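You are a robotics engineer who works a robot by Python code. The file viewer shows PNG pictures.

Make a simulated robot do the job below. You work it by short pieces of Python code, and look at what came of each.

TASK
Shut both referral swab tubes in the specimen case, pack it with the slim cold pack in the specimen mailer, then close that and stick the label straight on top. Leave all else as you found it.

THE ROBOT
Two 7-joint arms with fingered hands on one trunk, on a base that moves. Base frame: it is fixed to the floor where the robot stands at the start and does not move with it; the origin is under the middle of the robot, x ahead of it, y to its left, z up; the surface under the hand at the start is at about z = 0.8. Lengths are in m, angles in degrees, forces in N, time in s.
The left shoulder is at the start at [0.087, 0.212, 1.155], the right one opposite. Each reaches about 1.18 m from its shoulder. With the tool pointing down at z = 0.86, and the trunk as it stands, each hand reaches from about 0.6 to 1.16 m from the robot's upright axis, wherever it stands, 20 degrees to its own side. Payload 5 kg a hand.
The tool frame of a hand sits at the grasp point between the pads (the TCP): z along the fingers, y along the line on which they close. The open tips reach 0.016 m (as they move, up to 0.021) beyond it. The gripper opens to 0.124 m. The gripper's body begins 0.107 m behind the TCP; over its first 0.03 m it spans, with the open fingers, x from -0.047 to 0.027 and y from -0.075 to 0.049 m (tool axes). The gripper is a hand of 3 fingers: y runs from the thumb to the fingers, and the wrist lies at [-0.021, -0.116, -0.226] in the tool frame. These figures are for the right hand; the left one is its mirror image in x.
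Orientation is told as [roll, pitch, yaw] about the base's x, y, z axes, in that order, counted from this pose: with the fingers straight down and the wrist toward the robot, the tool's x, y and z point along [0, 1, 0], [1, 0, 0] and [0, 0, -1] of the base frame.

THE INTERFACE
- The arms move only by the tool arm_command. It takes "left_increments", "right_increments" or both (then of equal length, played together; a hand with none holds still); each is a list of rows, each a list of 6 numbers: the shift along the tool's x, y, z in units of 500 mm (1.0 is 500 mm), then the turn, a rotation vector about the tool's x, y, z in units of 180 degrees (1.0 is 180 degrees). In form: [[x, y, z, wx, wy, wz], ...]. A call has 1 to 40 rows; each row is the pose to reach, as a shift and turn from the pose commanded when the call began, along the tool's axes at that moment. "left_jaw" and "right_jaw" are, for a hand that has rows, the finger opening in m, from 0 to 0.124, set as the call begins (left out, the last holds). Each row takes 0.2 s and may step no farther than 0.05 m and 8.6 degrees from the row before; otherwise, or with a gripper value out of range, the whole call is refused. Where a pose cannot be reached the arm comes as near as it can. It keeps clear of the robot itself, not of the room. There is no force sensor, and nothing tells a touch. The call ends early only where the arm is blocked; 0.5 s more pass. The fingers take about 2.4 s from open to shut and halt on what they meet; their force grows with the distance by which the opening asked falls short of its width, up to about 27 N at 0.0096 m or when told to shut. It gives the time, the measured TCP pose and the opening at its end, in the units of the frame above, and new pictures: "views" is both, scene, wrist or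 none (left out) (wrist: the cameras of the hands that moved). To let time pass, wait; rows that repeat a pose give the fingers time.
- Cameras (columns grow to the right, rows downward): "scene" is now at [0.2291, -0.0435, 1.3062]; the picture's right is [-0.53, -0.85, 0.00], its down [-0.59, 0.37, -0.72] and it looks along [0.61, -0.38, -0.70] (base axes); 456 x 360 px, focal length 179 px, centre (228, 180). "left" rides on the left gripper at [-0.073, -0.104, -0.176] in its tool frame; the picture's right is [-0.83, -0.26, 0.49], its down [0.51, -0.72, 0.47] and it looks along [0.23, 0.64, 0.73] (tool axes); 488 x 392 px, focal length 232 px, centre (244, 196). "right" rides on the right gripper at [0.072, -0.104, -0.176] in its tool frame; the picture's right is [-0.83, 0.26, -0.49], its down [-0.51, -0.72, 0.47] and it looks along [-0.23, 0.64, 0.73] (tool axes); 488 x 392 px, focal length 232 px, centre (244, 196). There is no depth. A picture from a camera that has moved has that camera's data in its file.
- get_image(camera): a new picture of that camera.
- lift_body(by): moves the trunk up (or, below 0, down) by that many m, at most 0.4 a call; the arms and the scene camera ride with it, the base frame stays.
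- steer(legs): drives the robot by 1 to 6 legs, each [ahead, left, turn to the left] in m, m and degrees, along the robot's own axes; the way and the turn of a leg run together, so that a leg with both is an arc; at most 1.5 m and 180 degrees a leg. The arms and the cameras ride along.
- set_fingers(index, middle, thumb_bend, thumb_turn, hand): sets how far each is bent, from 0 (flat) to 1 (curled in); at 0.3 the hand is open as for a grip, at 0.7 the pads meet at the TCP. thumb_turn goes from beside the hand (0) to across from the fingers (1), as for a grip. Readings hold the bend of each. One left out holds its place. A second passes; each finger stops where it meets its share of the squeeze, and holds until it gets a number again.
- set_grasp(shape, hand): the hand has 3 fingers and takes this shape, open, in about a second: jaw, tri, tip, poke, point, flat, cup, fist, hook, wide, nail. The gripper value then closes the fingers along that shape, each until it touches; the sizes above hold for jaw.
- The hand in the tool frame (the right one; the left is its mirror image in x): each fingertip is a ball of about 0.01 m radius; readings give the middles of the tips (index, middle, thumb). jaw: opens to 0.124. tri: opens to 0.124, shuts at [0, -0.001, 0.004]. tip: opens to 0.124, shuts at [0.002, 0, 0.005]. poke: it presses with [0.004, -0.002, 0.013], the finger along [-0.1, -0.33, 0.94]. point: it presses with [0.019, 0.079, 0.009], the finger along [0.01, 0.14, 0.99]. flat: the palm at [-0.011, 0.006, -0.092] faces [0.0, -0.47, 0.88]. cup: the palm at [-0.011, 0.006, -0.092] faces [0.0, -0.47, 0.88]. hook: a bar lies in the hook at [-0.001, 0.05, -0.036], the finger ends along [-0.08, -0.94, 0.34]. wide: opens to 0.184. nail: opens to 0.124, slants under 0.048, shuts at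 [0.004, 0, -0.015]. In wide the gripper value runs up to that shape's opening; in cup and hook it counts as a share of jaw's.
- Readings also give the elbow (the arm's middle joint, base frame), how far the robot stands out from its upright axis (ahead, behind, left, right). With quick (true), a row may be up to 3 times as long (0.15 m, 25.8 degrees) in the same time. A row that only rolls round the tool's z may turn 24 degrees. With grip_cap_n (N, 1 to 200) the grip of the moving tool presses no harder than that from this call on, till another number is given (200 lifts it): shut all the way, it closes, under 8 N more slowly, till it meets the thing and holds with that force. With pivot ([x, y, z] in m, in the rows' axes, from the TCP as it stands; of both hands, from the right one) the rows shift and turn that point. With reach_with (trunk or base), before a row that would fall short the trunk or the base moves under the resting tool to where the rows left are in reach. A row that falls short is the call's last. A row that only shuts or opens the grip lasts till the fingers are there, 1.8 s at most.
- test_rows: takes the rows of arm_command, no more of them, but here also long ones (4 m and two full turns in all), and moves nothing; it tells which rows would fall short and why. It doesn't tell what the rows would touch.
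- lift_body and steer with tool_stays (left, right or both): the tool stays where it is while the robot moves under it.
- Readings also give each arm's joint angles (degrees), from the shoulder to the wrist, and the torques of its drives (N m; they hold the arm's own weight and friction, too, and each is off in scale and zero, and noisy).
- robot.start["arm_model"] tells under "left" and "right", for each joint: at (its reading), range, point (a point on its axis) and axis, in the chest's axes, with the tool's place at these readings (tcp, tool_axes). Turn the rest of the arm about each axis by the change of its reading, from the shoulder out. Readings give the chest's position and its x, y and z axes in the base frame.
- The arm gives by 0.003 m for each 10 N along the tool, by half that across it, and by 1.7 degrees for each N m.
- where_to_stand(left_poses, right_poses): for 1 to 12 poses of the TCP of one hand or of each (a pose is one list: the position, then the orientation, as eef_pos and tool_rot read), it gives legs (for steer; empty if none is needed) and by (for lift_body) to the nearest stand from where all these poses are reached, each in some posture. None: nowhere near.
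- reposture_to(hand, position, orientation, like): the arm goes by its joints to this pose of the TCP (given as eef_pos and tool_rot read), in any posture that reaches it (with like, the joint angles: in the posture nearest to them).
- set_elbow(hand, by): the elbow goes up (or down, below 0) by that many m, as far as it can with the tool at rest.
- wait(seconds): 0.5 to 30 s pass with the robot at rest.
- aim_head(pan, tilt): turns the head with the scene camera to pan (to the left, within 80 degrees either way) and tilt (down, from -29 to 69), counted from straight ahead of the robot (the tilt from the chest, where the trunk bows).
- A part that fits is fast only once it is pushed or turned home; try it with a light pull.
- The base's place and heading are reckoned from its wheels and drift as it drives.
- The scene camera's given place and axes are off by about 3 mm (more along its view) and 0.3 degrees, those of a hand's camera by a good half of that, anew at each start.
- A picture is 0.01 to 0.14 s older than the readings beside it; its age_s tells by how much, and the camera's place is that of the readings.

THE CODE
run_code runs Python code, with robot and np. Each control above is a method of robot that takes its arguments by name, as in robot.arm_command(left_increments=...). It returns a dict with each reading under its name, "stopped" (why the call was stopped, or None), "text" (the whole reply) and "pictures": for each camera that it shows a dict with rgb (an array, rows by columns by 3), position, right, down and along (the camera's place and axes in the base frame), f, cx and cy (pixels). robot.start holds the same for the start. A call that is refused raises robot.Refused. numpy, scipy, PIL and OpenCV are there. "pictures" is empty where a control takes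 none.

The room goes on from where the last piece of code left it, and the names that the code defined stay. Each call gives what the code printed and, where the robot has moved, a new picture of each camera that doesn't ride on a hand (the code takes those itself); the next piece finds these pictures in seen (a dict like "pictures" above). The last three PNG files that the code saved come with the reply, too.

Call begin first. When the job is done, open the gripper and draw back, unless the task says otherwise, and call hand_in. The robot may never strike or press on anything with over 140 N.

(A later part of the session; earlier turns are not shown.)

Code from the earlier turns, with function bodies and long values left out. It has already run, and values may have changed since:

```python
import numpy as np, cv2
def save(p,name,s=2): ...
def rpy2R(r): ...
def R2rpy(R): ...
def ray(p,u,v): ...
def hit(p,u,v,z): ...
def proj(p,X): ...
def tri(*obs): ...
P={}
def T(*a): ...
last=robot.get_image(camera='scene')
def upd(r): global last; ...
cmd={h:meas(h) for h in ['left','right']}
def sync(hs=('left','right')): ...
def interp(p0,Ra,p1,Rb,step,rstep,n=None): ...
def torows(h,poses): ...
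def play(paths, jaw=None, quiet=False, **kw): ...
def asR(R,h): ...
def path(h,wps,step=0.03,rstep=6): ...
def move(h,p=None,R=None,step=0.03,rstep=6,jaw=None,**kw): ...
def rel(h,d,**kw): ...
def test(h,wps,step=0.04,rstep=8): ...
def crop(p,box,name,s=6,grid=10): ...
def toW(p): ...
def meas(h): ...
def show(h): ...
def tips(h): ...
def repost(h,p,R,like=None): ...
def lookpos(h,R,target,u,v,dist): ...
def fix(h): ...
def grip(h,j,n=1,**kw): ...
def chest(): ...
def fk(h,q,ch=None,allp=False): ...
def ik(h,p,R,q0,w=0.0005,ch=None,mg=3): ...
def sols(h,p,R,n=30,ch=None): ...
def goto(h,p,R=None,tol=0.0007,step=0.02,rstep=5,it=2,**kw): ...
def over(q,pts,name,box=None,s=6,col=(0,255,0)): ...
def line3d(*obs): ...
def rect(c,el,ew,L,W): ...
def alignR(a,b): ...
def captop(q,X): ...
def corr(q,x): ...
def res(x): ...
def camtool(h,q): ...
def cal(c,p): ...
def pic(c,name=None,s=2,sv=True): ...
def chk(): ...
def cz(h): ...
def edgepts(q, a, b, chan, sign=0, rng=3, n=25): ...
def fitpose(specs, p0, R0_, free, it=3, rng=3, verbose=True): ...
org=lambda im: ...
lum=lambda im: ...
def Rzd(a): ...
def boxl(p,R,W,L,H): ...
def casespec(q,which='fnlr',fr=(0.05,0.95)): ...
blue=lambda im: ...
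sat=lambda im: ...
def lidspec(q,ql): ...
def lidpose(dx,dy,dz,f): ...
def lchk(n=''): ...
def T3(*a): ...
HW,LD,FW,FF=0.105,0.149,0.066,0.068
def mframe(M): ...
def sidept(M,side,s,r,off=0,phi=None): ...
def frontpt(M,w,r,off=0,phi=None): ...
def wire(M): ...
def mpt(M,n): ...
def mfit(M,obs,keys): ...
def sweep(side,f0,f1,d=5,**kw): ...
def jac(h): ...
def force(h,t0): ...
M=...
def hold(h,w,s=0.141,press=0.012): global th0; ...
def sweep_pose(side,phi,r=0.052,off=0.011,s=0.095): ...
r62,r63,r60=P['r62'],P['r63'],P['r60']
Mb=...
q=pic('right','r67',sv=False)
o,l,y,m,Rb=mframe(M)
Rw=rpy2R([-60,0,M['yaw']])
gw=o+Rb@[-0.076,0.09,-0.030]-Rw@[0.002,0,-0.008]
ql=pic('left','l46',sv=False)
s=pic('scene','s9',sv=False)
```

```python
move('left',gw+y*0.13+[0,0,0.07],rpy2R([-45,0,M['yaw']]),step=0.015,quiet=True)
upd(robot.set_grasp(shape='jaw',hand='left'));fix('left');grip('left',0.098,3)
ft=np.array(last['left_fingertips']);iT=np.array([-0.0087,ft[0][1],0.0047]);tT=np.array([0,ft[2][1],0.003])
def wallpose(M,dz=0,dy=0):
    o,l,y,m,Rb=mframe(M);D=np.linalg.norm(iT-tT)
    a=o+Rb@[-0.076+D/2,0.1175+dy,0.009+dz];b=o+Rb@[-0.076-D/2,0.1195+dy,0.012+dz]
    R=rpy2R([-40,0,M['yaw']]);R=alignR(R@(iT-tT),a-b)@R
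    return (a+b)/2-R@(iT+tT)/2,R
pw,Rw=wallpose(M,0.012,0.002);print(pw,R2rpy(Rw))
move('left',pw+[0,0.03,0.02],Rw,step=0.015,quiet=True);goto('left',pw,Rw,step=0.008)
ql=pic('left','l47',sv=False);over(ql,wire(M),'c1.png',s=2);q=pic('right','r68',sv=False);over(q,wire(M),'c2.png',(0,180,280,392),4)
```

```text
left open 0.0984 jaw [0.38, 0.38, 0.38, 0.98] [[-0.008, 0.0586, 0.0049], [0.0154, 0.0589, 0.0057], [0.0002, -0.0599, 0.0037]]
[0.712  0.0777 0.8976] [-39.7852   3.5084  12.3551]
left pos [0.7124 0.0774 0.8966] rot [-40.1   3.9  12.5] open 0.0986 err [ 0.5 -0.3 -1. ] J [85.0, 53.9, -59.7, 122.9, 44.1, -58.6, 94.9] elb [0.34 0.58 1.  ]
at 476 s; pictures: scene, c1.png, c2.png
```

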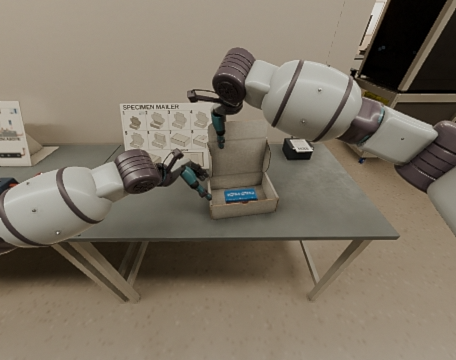

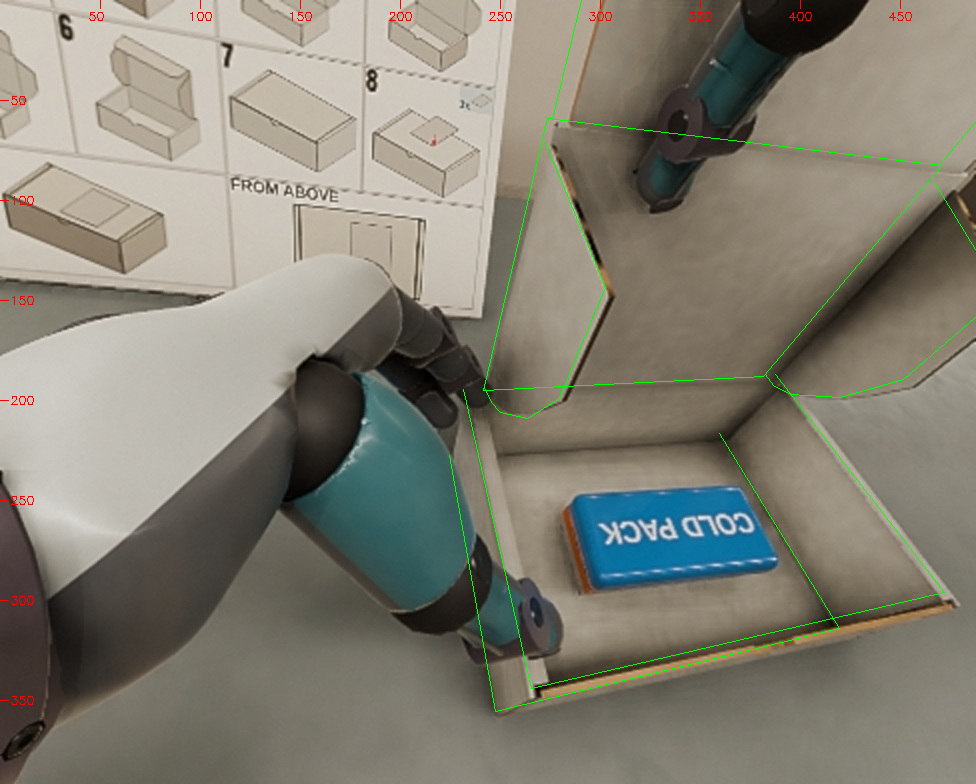

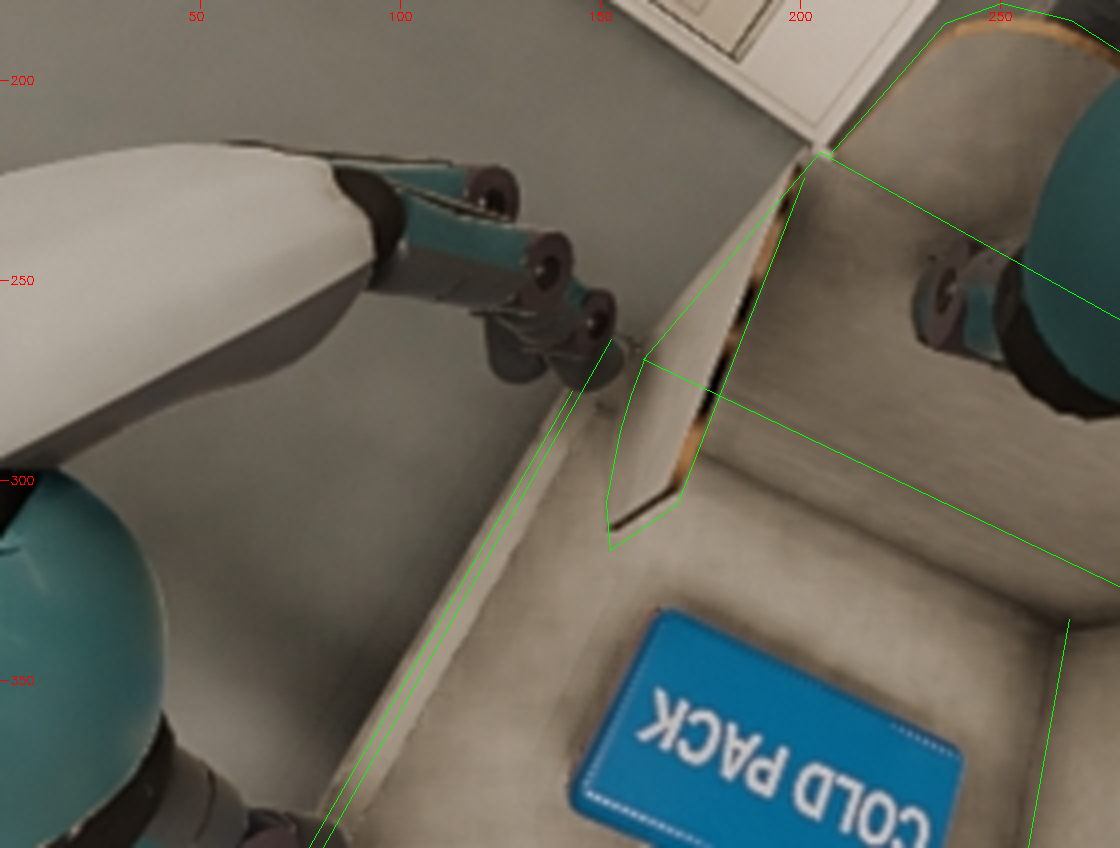

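```python
tl0=np.array(last['left_joint torques'])
for dz in [0.004,0.001,-0.002,-0.005,-0.008,-0.011]:
    move('left',*wallpose(M,dz,0.0015),step=0.003,quiet=True);F=force('left',tl0);print(dz,F,last['left_fingertips'])
    if F[2]<-11:break
rel('right',[0,0,0.011],step=0.003,quiet=True);grip('right',0.045,2)
rel('right',[0,0,0.055],step=0.01,quiet=True)
ql=pic('left','l48',sv=False);over(ql,wire(M),'c1.png',s=2);q=pic('right','r69',sv=False);over(q,wire(M),'c2.png',(0,180,330,392),3)
```

```text
0.004 [ 1.062  -0.989  -0.4453] [[-0.008, 0.0586, 0.0049], [0.0154, 0.0589, 0.0057], [0.0002, -0.0599, 0.0037]]
0.001 [ 0.6448 -1.3561 -2.2658] [[-0.008, 0.0586, 0.0049], [0.0154, 0.0589, 0.0057], [0.0002, -0.0599, 0.0037]]
-0.002 [ 1.3238 -2.072  -6.4382] [[-0.0092, 0.0579, 0.0051], [0.0154, 0.0589, 0.0057], [0.0002, -0.0599, 0.0037]]
-0.005 [  1.5547  -4.4408 -12.614 ] [[-0.0091, 0.0594, 0.0048], [0.0154, 0.0589, 0.0057], [-0.0012, -0.0602, 0.0039]]
right open 0.0445 jaw [0.55, 0.55, 0.57, 1.0] [[0.0078, 0.0314, 0.0052], [-0.0153, 0.0325, 0.0053], [0.0003, -0.0324, 0.0027]]
at 484 s; pictures: scene, c1.png, c2.png
```

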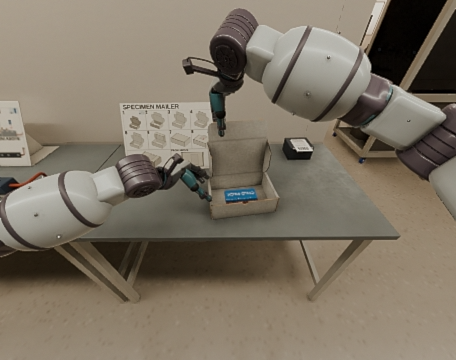

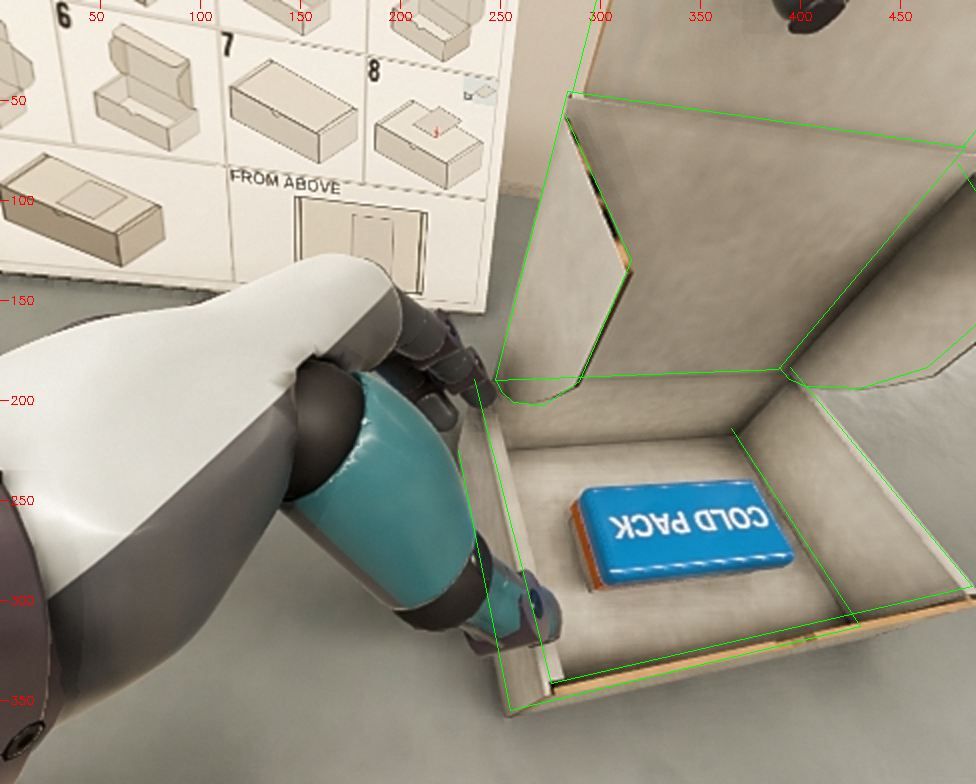

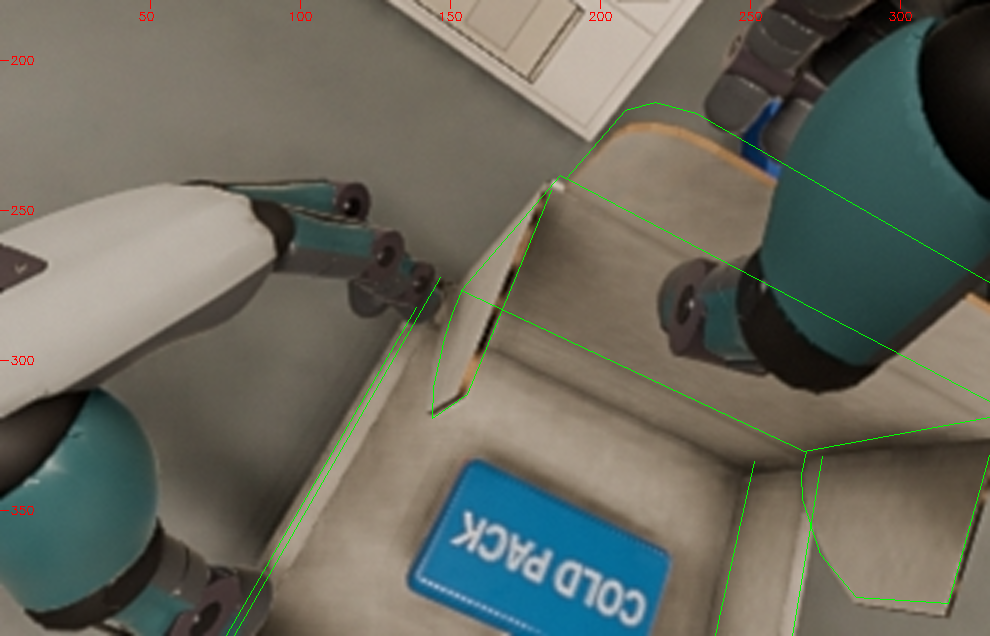

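```python
import inspect
print(M)
show('left'); show('right')
q=pic('scene','s56',2)
q2=pic('right','r56',2)
q3=pic('left','l56',2)
```

```text
{'x': np.float64(0.8075242262511703), 'y': np.float64(-0.03428809333492892), 'z': 0.875, 'yaw': np.float64(9.567419338144495), 'th': np.float64(93.01034007116525), 'R': 94, 'L': 97, 'F': 0.0}
left pos [0.7143 0.079  0.8855] rot [-40.3   3.1  12.5] open 0.0973 err [2.2 1.8 4.9] J [84.5, 54.3, -60.7, 122.8, 42.3, -56.9, 95.4] elb [0.34 0.58 0.99]
right pos [0.804  0.0267 1.0732] rot [0.3 0.  9.7] open 0.0445 err [ 1.8 -0.2 -0.6] J [119.8, 27.4, -70.9, 98.9, 58.9, -88.5, 56.9] elb [ 0.52 -0.4   1.16]
at 484 s; pictures: s56.png, r56.png, l56.png
```

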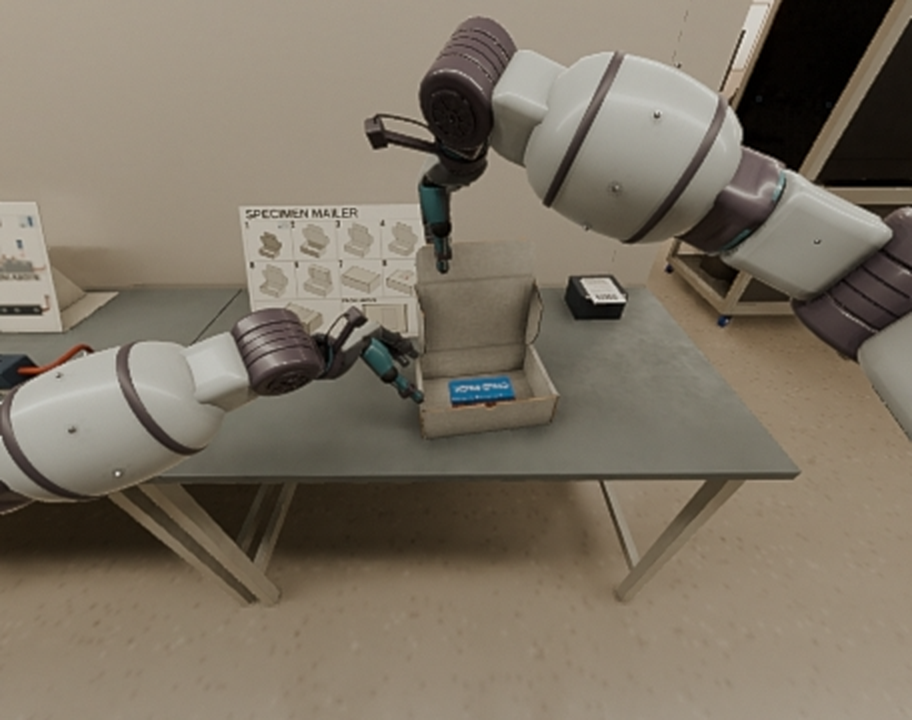

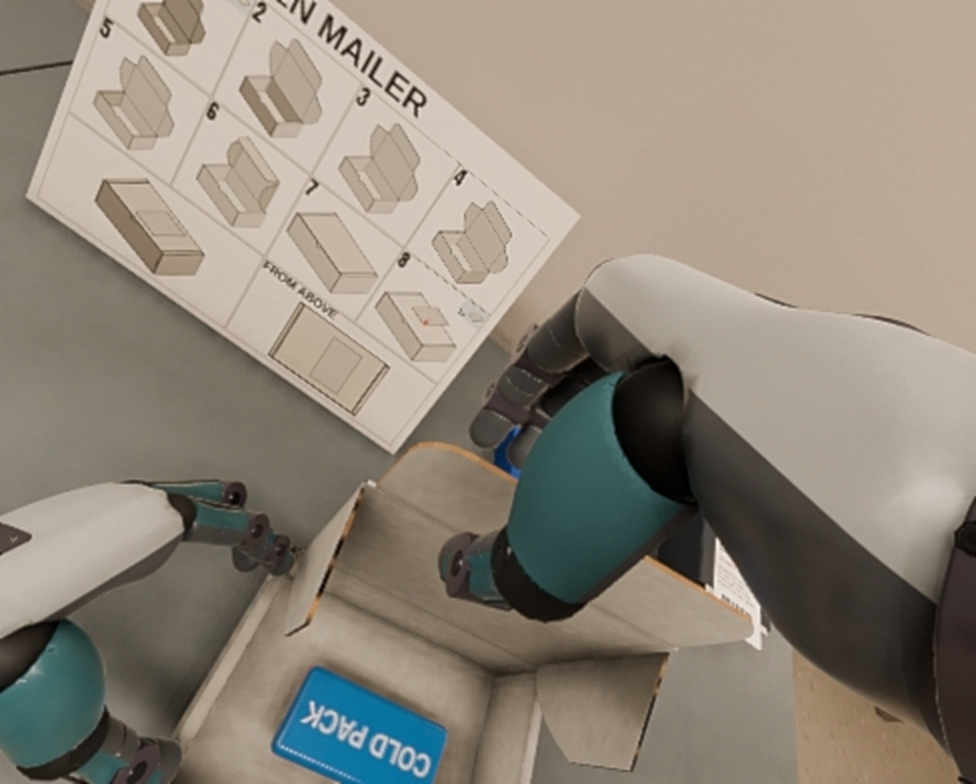

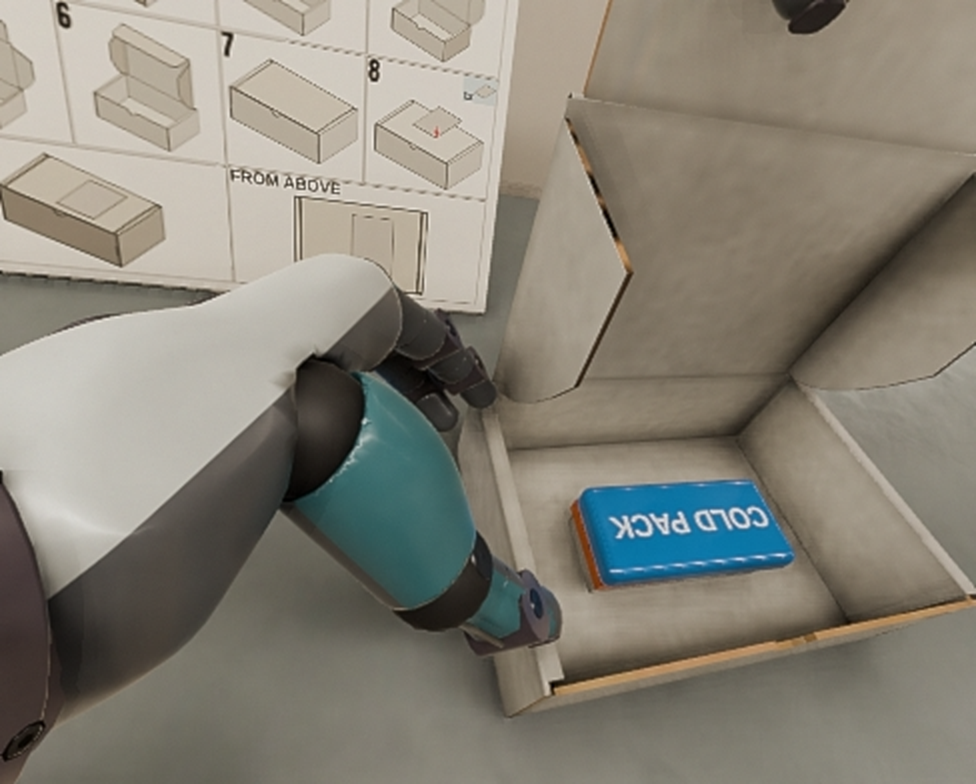

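```python
h='right'
fix(h)
def pinchpose(M,phi,pitch,r=0.047,w=0.0):
    R=Rzd(M['yaw'])@rpy2R([0,pitch,0])
    return frontpt(M,w,r,0,phi)-R@np.array([-0.002,0,0.0045]),R
p,R=pinchpose(M,0,0)
print(p, R2rpy(R))
goto(h,p+[-0.002,0,0],R,step=0.02)
wps=[pinchpose(M,a,-a*0.78) for a in range(0,106,5)]
print(wps[-1][0],wps[-1][1][:,2])
print(test(h,wps))
q=pic('right','r57',2,False); over(q,wire(M),'r57.png',s=2)
q=pic('scene','s57',2,False); over(q,wire(M),'s57.png',box=(180,90,300,230),s=6)
```

```text
[ 0.8173 -0.0306  1.0752] [0.     0.     9.5674]
right pos [ 0.817  -0.0303  1.0767] rot [ 0.1 -0.2  9.3] open 0.0445 err [1.6 0.3 1.5] J [118.9, 32.6, -69.7, 99.3, 60.0, -86.8, 52.8] elb [ 0.5  -0.44  1.16]
[ 0.7652 -0.0394  1.0147] [ 0.9763  0.1645 -0.1409]
every row is in reach
right fingertips at the last pose, as now bent (base frame): [[0.727, -0.268, 1.047], [0.723, -0.292, 1.047], [0.715, -0.275, 0.983]]
{'stopped': None, 'text': 'every row is in reach\nright fingertips at the last pose, as now bent (base frame): [[0.727, -0.268, 1.047], [0.723, -0.292, 1.047], [0.715, -0.275, 0.983]]', 'every row is in reach': '', 'right fingertips at the last pose, as now bent (base frame)': [[0.727, -0.268, 1.047], [0.723, -0.292, 1.047], [0.715, -0.275, 0.983]], 'pictures': {}}
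at 487 s; pictures: scene, r57.png, s57.png
```

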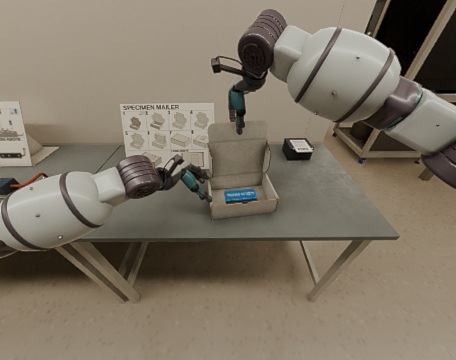

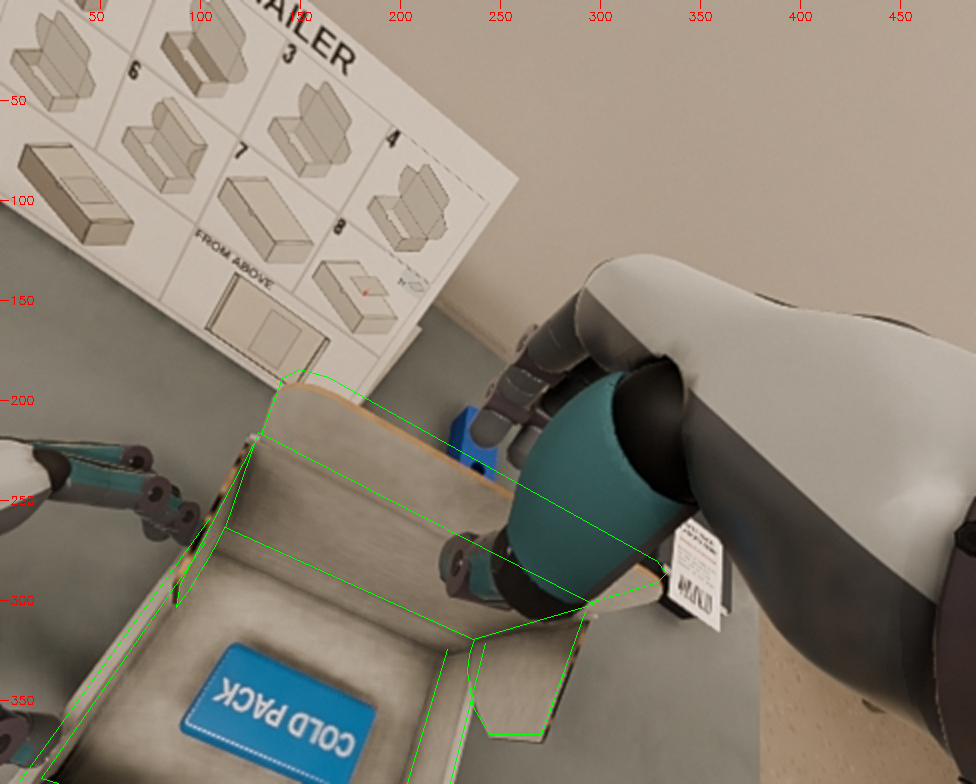

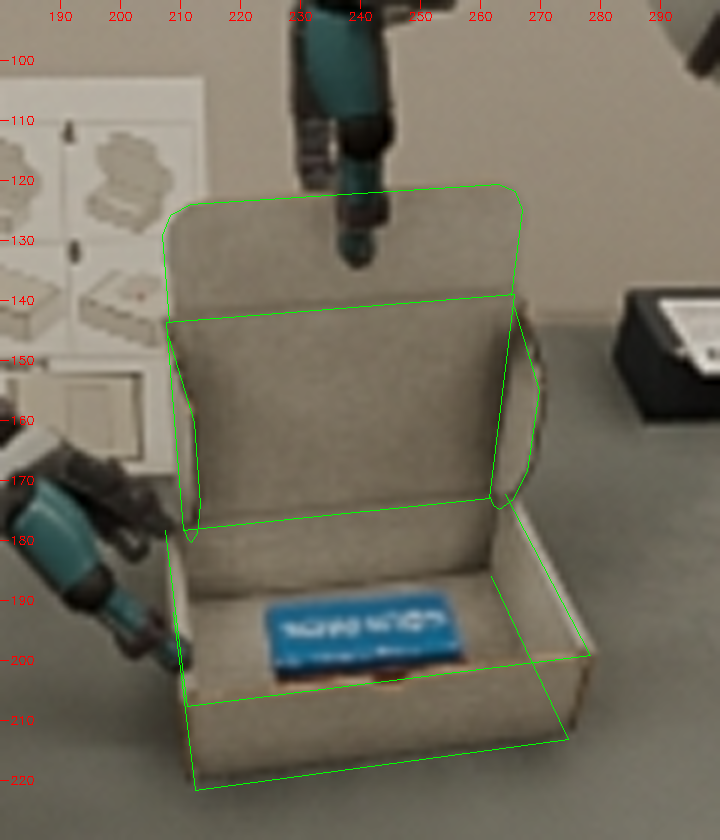

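```python
h='right'
M['th']=92.5
p,R=pinchpose(M,5,-4)
goto(h,p,R,step=0.01)
grip(h,0.0,6,grip_cap_n=20)
tr0=np.array(last['right_joint torques'])
for a in (15,28,42):
    wps=[pinchpose(M,b,-b*0.78) for b in np.linspace(a-10,a,3)]
    play({h:path(h,wps,0.01,4)}); print(a,force(h,tr0),force('left',tl0))
M['F']=42
q=pic('right','r58',2,False); over(q,wire(M),'r58.png',s=2)
q=pic('scene','s58',2,False); over(q,wire(M),'s58.png',box=(180,90,300,230),s=6)
q=pic('left','l58',2,False); over(q,wire(M),'l58.png',s=2)
```

```text
right pos [ 0.8121 -0.0347  1.0766] rot [ 0.  -4.1  9.6] open 0.0445 err [ 0.8 -3.   1.3] J [119.0, 34.5, -70.6, 102.9, 57.2, -84.6, 54.7] elb [ 0.5  -0.45  1.16]
right open 0.0 jaw [0.7, 0.71, 0.68, 1.0] [[0.0075, 0.0053, 0.0052], [-0.0156, 0.0057, 0.0041], [0.0001, -0.0137, 0.0024]]
right pos [ 0.8026 -0.0365  1.0753] rot [  0.1 -11.6   9. ] open 0.0 err [-0.1 -3.4  1.1] J [117.2, 37.2, -70.6, 109.6, 49.4, -82.1, 59.5] elb [ 0.49 -0.48  1.15]
15 [1.255  0.4004 0.0362] [  1.07    -5.7284 -13.6309]
right pos [ 0.7914 -0.0373  1.0748] rot [ -0.  -21.9   9.2] open 0.0 err [-0.6 -2.4  4.3] J [114.3, 40.4, -71.6, 117.1, 37.6, -78.7, 65.2] elb [ 0.47 -0.49  1.13]
28 [ 1.9793  0.367  -6.9452] [  0.4495  -5.3552 -12.7423]
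right pos [ 0.7797 -0.04    1.0718] rot [  0.2 -32.8   9.1] open 0.0 err [-2.  -3.4  7.9] J [109.9, 43.0, -72.2, 123.7, 22.9, -76.0, 70.8] elb [ 0.45 -0.52  1.1 ]
42 [  1.3444   0.7461 -13.627 ] [ -0.1255  -4.269  -11.4207]
at 494 s; pictures: scene, r58.png, s58.png, l58.png
```

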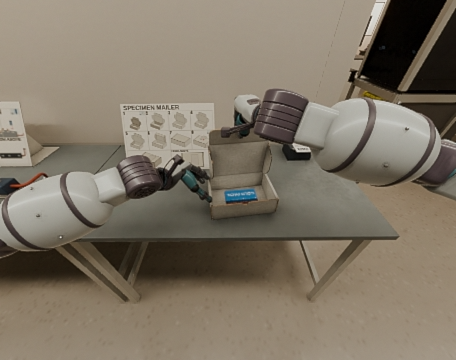

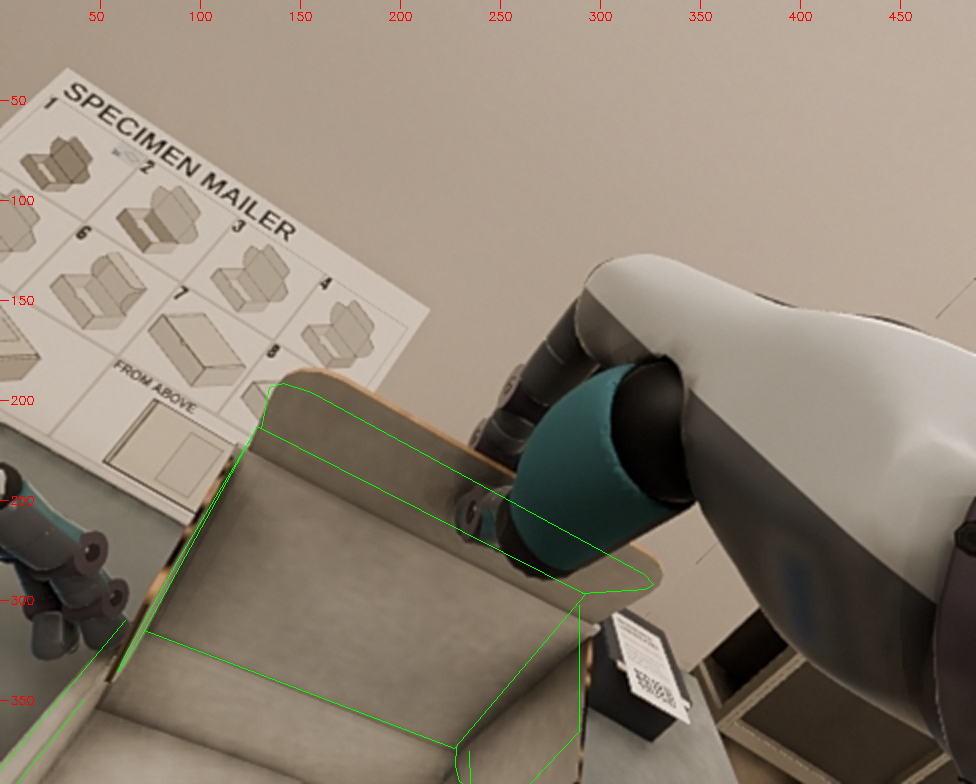

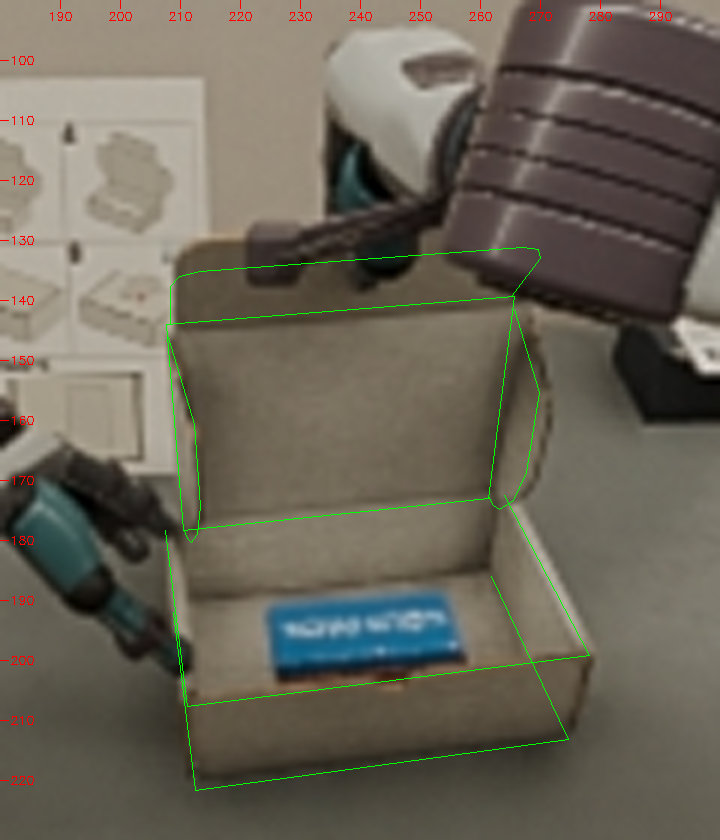

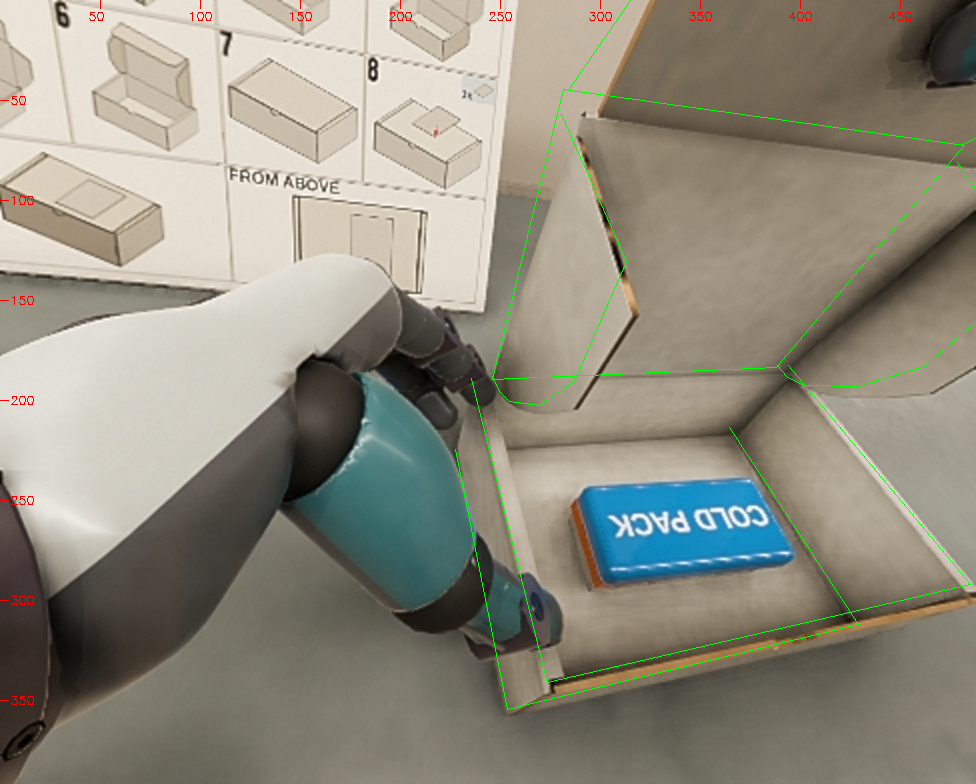

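```python
for a in (52,62,74):
    wps=[pinchpose(M,b,-b*0.78) for b in np.linspace(a-7,a,3)]
    play({h:path(h,wps,0.01,4)}); F=force(h,tr0); print(a,F,force('left',tl0))
    if np.linalg.norm(F)>28: break
M['F']=a
q=pic('right','r59',2,False); over(q,wire(M),'r59.png',s=2)
q=pic('left','l59',2,False); over(q,wire(M),'l59.png',s=2)
```

```text
right pos [ 0.7712 -0.0406  1.067 ] rot [  0.  -41.    9.4] open 0.0 err [-4.3 -2.9  9.2] J [107.4, 44.7, -73.9, 127.3, 11.0, -74.4, 75.1] elb [ 0.44 -0.52  1.08]
52 [ -0.4781  -2.165  -16.3524] [  0.7979  -4.6508 -11.5678]
right pos [ 0.7674 -0.0405  1.0599] rot [  0.4 -48.7   9.2] open 0.0 err [-3.  -1.9  9.2] J [103.4, 45.7, -75.8, 129.1, -2.3, -72.6, 79.8] elb [ 0.43 -0.53  1.06]
62 [ -4.9878  -0.5856 -13.0548] [  1.1854  -4.9802 -11.9029]
right pos [ 0.7649 -0.0414  1.047 ] rot [  0.4 -58.3   8.9] open 0.0 err [-1.  -2.2  5.8] J [97.4, 46.0, -76.9, 129.4, -19.5, -70.9, 84.9] elb [ 0.42 -0.53  1.03]
74 [-12.7638  -5.7488 -10.0931] [  2.5023  -5.4348 -12.832 ]
at 498 s; pictures: scene, r59.png, l59.png
```

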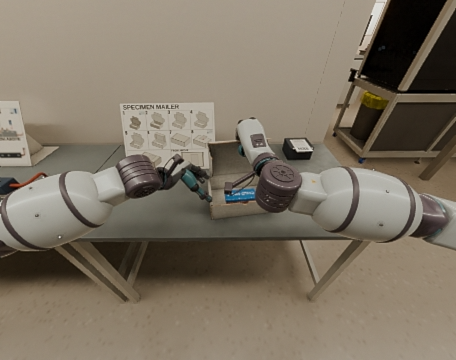

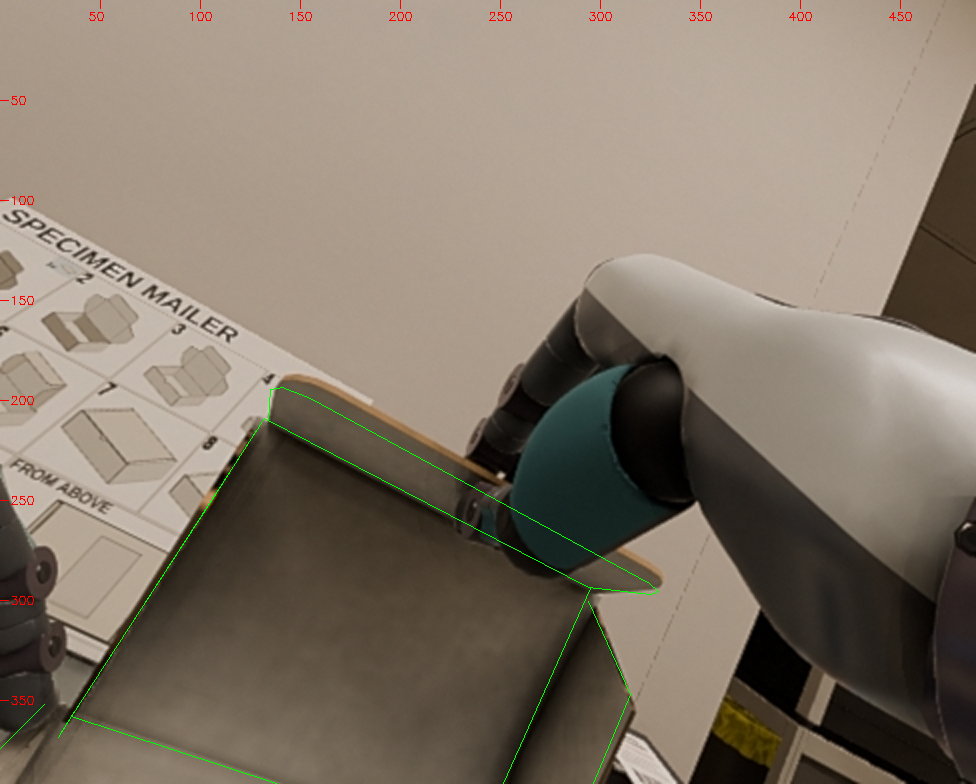

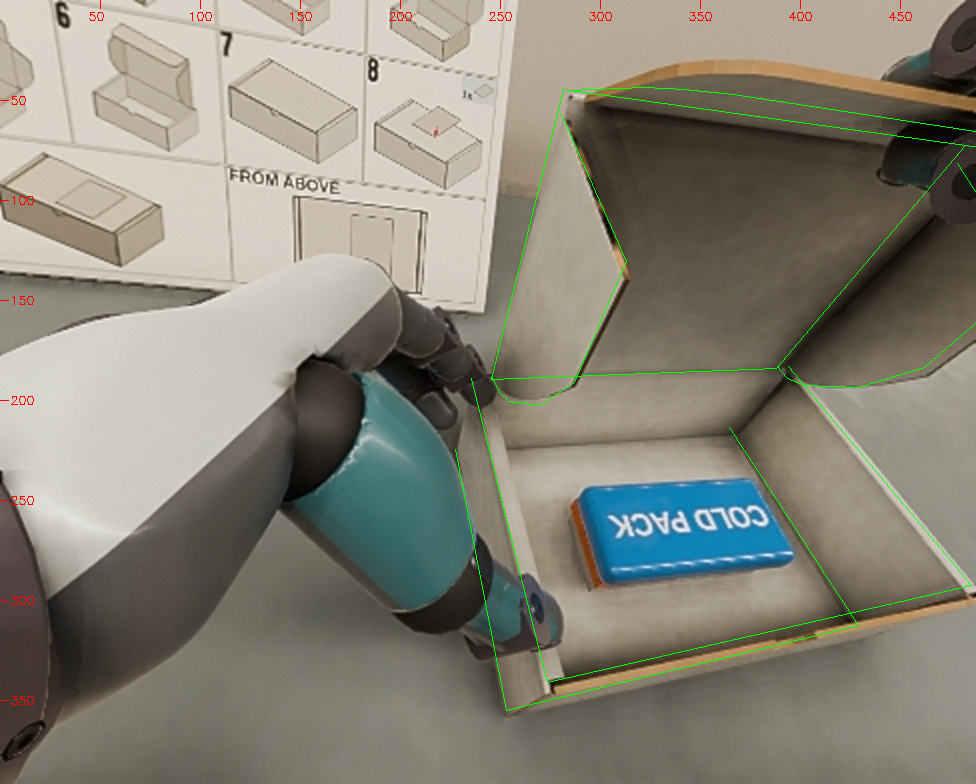

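```python
for a in (86,96,105):
    wps=[pinchpose(M,b,-b*0.78) for b in np.linspace(a-7,a,3)]
    play({h:path(h,wps,0.01,4)}); print(a,force('left',tl0))
M['F']=100
q=pic('right','r60',2,False); over(q,wire(M),'r60.png',s=2)
q=pic('left','l60',2,False); over(q,wire(M),'l60.png',s=2)
```

```text
right pos [ 0.7627 -0.0412  1.0354] rot [ -0.4 -67.2   9.9] open 0.0 err [-0.8 -1.6  4.5] J [93.1, 46.1, -78.8, 127.8, -35.6, -69.1, 91.1] elb [ 0.4  -0.53  1.  ]
86 [  2.0708  -5.5899 -13.033 ]
right pos [ 0.7626 -0.0426  1.0269] rot [  1.1 -75.3   8.5] open 0.0 err [-0.5 -2.9  4.7] J [89.6, 45.4, -80.1, 124.8, -49.6, -69.0, 97.7] elb [ 0.4  -0.53  0.98]
96 [  1.0331  -3.9932 -11.9393]
right pos [ 0.7622 -0.0426  1.0188] rot [  0.5 -82.3   8.9] open 0.0 err [-1.8 -3.   4.5] J [86.9, 44.5, -80.8, 121.5, -61.1, -69.5, 103.1] elb [ 0.39 -0.52  0.96]
105 [  1.6203  -4.6962 -12.4396]
at 501 s; pictures: scene, r60.png, l60.png
```

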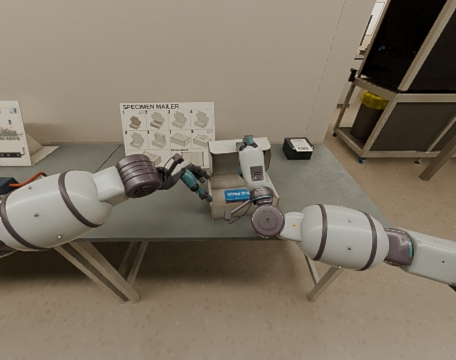

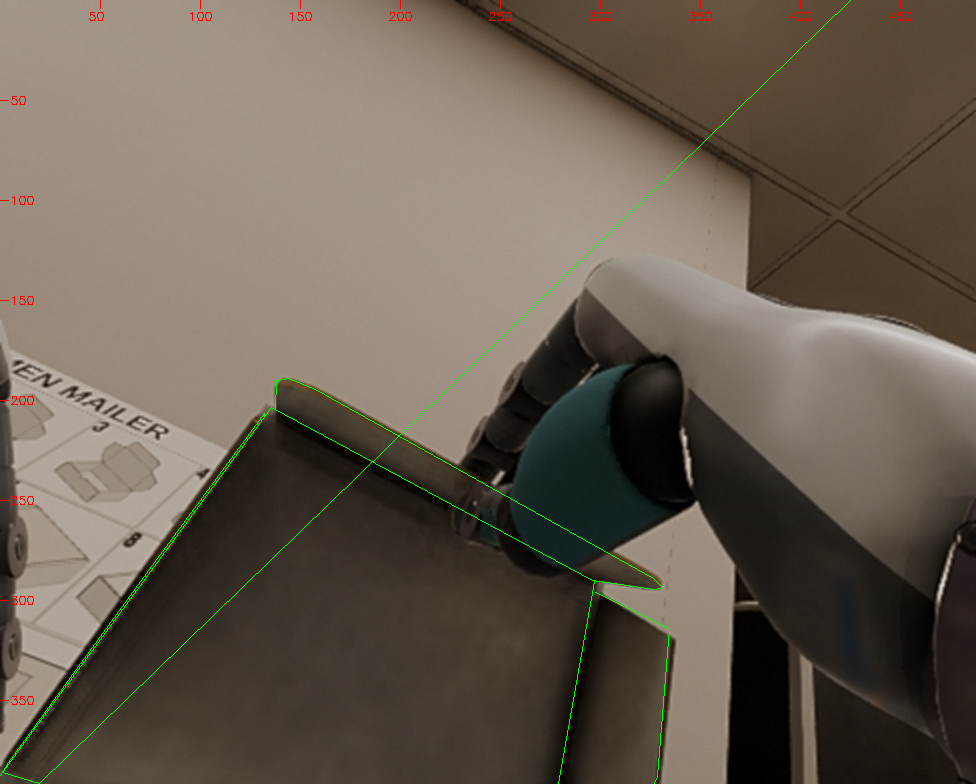

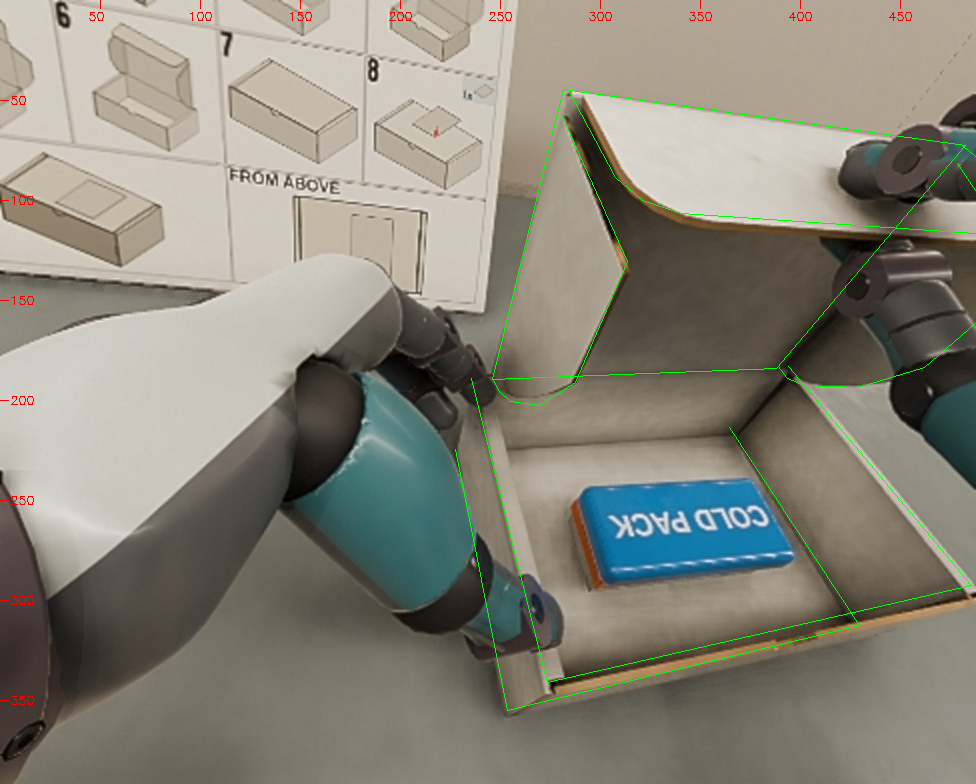

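```python
wps=[pinchpose(M,b,-b*0.78) for b in np.linspace(100,72,7)]
play({h:path(h,wps,0.01,4)})
grip(h,0.05,4)
z=cmd[h][1][:,2]
rel(h,-z*0.05,step=0.015)
M['F']=66
q=pic('right','r61',2,False); over(q,wire(M),'r61.png',s=2)
q=pic('left','l61',2,False); over(q,wire(M),'l61.png',s=2)
```

```text
right pos [ 0.7656 -0.0419  1.0447] rot [  0.2 -56.3   9. ] open 0.0 err [-0.9 -2.7  1.9] J [97.3, 45.9, -75.9, 129.4, -16.6, -70.9, 83.3] elb [ 0.42 -0.53  1.02]
right open 0.0495 jaw [0.54, 0.54, 0.54, 1.0] [[0.0092, 0.0342, 0.0049], [-0.0151, 0.0357, 0.0046], [0.0003, -0.0363, 0.0035]]
right pos [ 0.7227 -0.0493  1.0721] rot [  0.3 -56.2   8.9] open 0.0495 err [-2.9 -3.2  1.4] J [98.9, 47.8, -74.8, 135.9, -13.3, -75.6, 81.4] elb [ 0.41 -0.54  1.04]
at 506 s; pictures: scene, r61.png, l61.png
```

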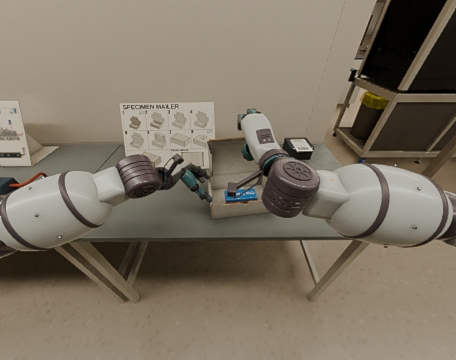

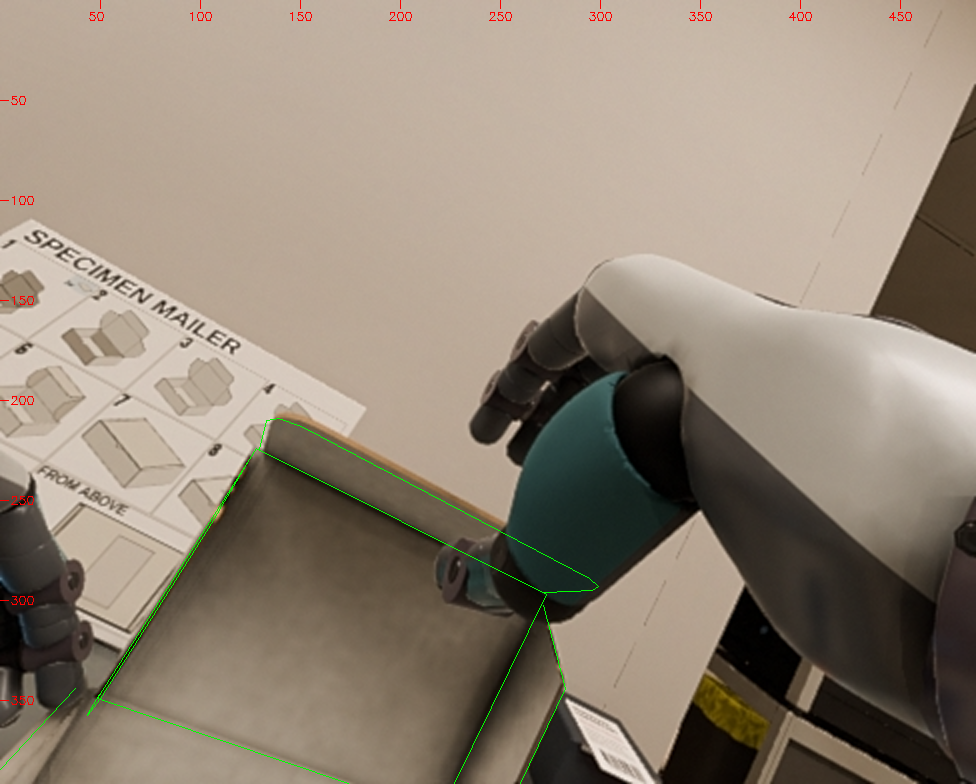

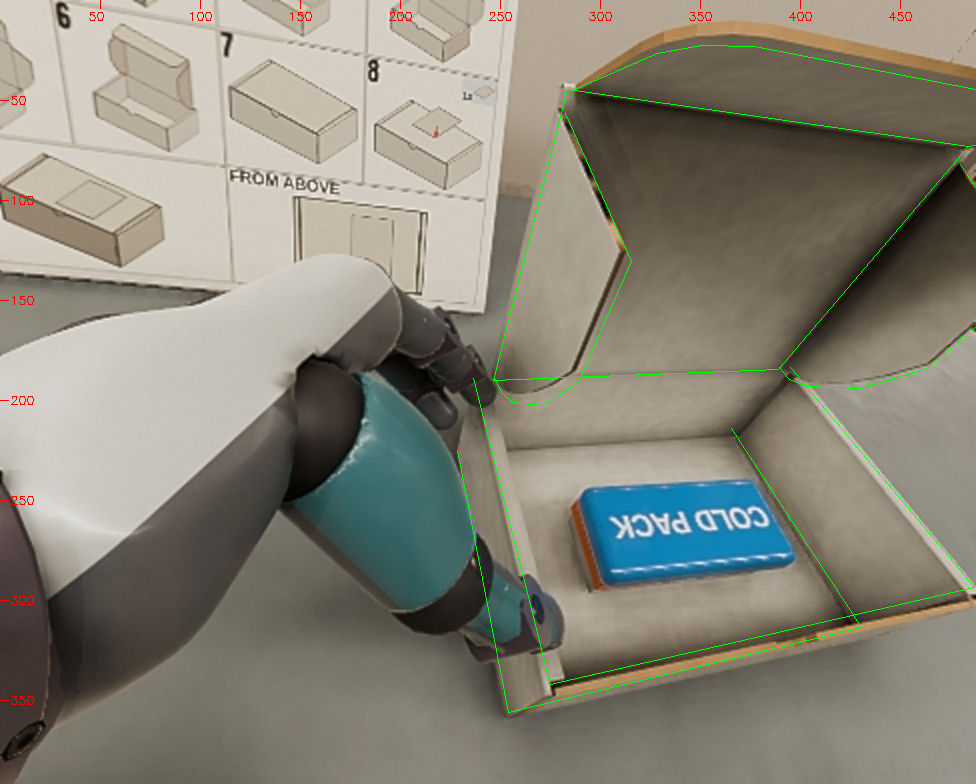

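```python
M['F']=61
def jawpts(op):
    # ball centres in tool frame (finger-line centre, thumb), right hand, jaw shape
    return np.array([-0.003,op/2+0.0102,0.0047]),np.array([0.0,-op/2-0.0115,0.003])
def lidpose(M,th,beta,a,op,w=0.0,gap=0.0):
    N=dict(M,th=th);o,l,y,m,Rz=mframe(N)
    fb=o+(LD-a)*l+w*y-(0.0105+gap)*m
    R=Rz@rpy2R([0,th-beta,0])
    return fb-R@jawpts(op)[0],R
W0=0.025
h='right'
p,R=lidpose(M,92.5,82,0.02,0.124,W0,gap=0.008)
print(p,R[:,2],R[:,1])
wps=[(cmd[h][0]+[0.0,0,0.06],None),(p+[0,0,0.10],R),(p,R)]
wps2=[lidpose(M,t,t-10-(92-t)/42*5,0.02+(92-t)/42*0.007,0.124,W0) for t in np.linspace(92,50,8)]
print(test(h,wps+wps2)['text'])
play({h:path(h,wps[:2],0.025,6)},jaw=0.124)
fix(h)
goto(h,p,R,step=0.02)
print(last['right_fingertips'])
q=pic('right','r62',2,False); over(q,wire(M),'r62.png',s=2)
q=pic('left','l62',2,False); over(q,wire(M),'l62.png',s=2)
q=pic('scene','s62',2,False); over(q,wire(M),'s62.png',box=(180,90,300,230),s=6)
```

```text
[ 0.7575 -0.0143  1.0208] [-0.1797 -0.0303 -0.9833] [ 0.9696  0.1634 -0.1822]
every row is in reach
right fingertips at the last pose, as now bent (base frame): [[0.656, -0.232, 0.986], [0.653, -0.256, 0.986], [0.588, -0.231, 1.006]]
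every row is in reach
right fingertips at the last pose, as now bent (base frame): [[0.656, -0.232, 0.986], [0.653, -0.256, 0.986], [0.588, -0.231, 1.006]]
right pos [ 0.7571 -0.0155  1.1234] rot [ 0.  10.8  9.5] open 0.1178 err [-0.3 -1.2  2.6] J [122.4, 28.9, -65.4, 97.8, 71.0, -100.0, 53.5] elb [ 0.52 -0.41  1.18]
right pos [ 0.7589 -0.0183  1.0193] rot [-0.2 10.5  9.4] open 0.1187 err [ 1.4 -4.  -1.5] J [115.4, 31.3, -69.5, 102.1, 64.9, -93.7, 55.6] elb [ 0.51 -0.43  1.13]
[[0.0081, 0.0706, 0.0039], [-0.0155, 0.0712, 0.0045], [-0.0002, -0.0722, 0.0021]]
at 512 s; pictures: scene, r62.png, l62.png, s62.png
```

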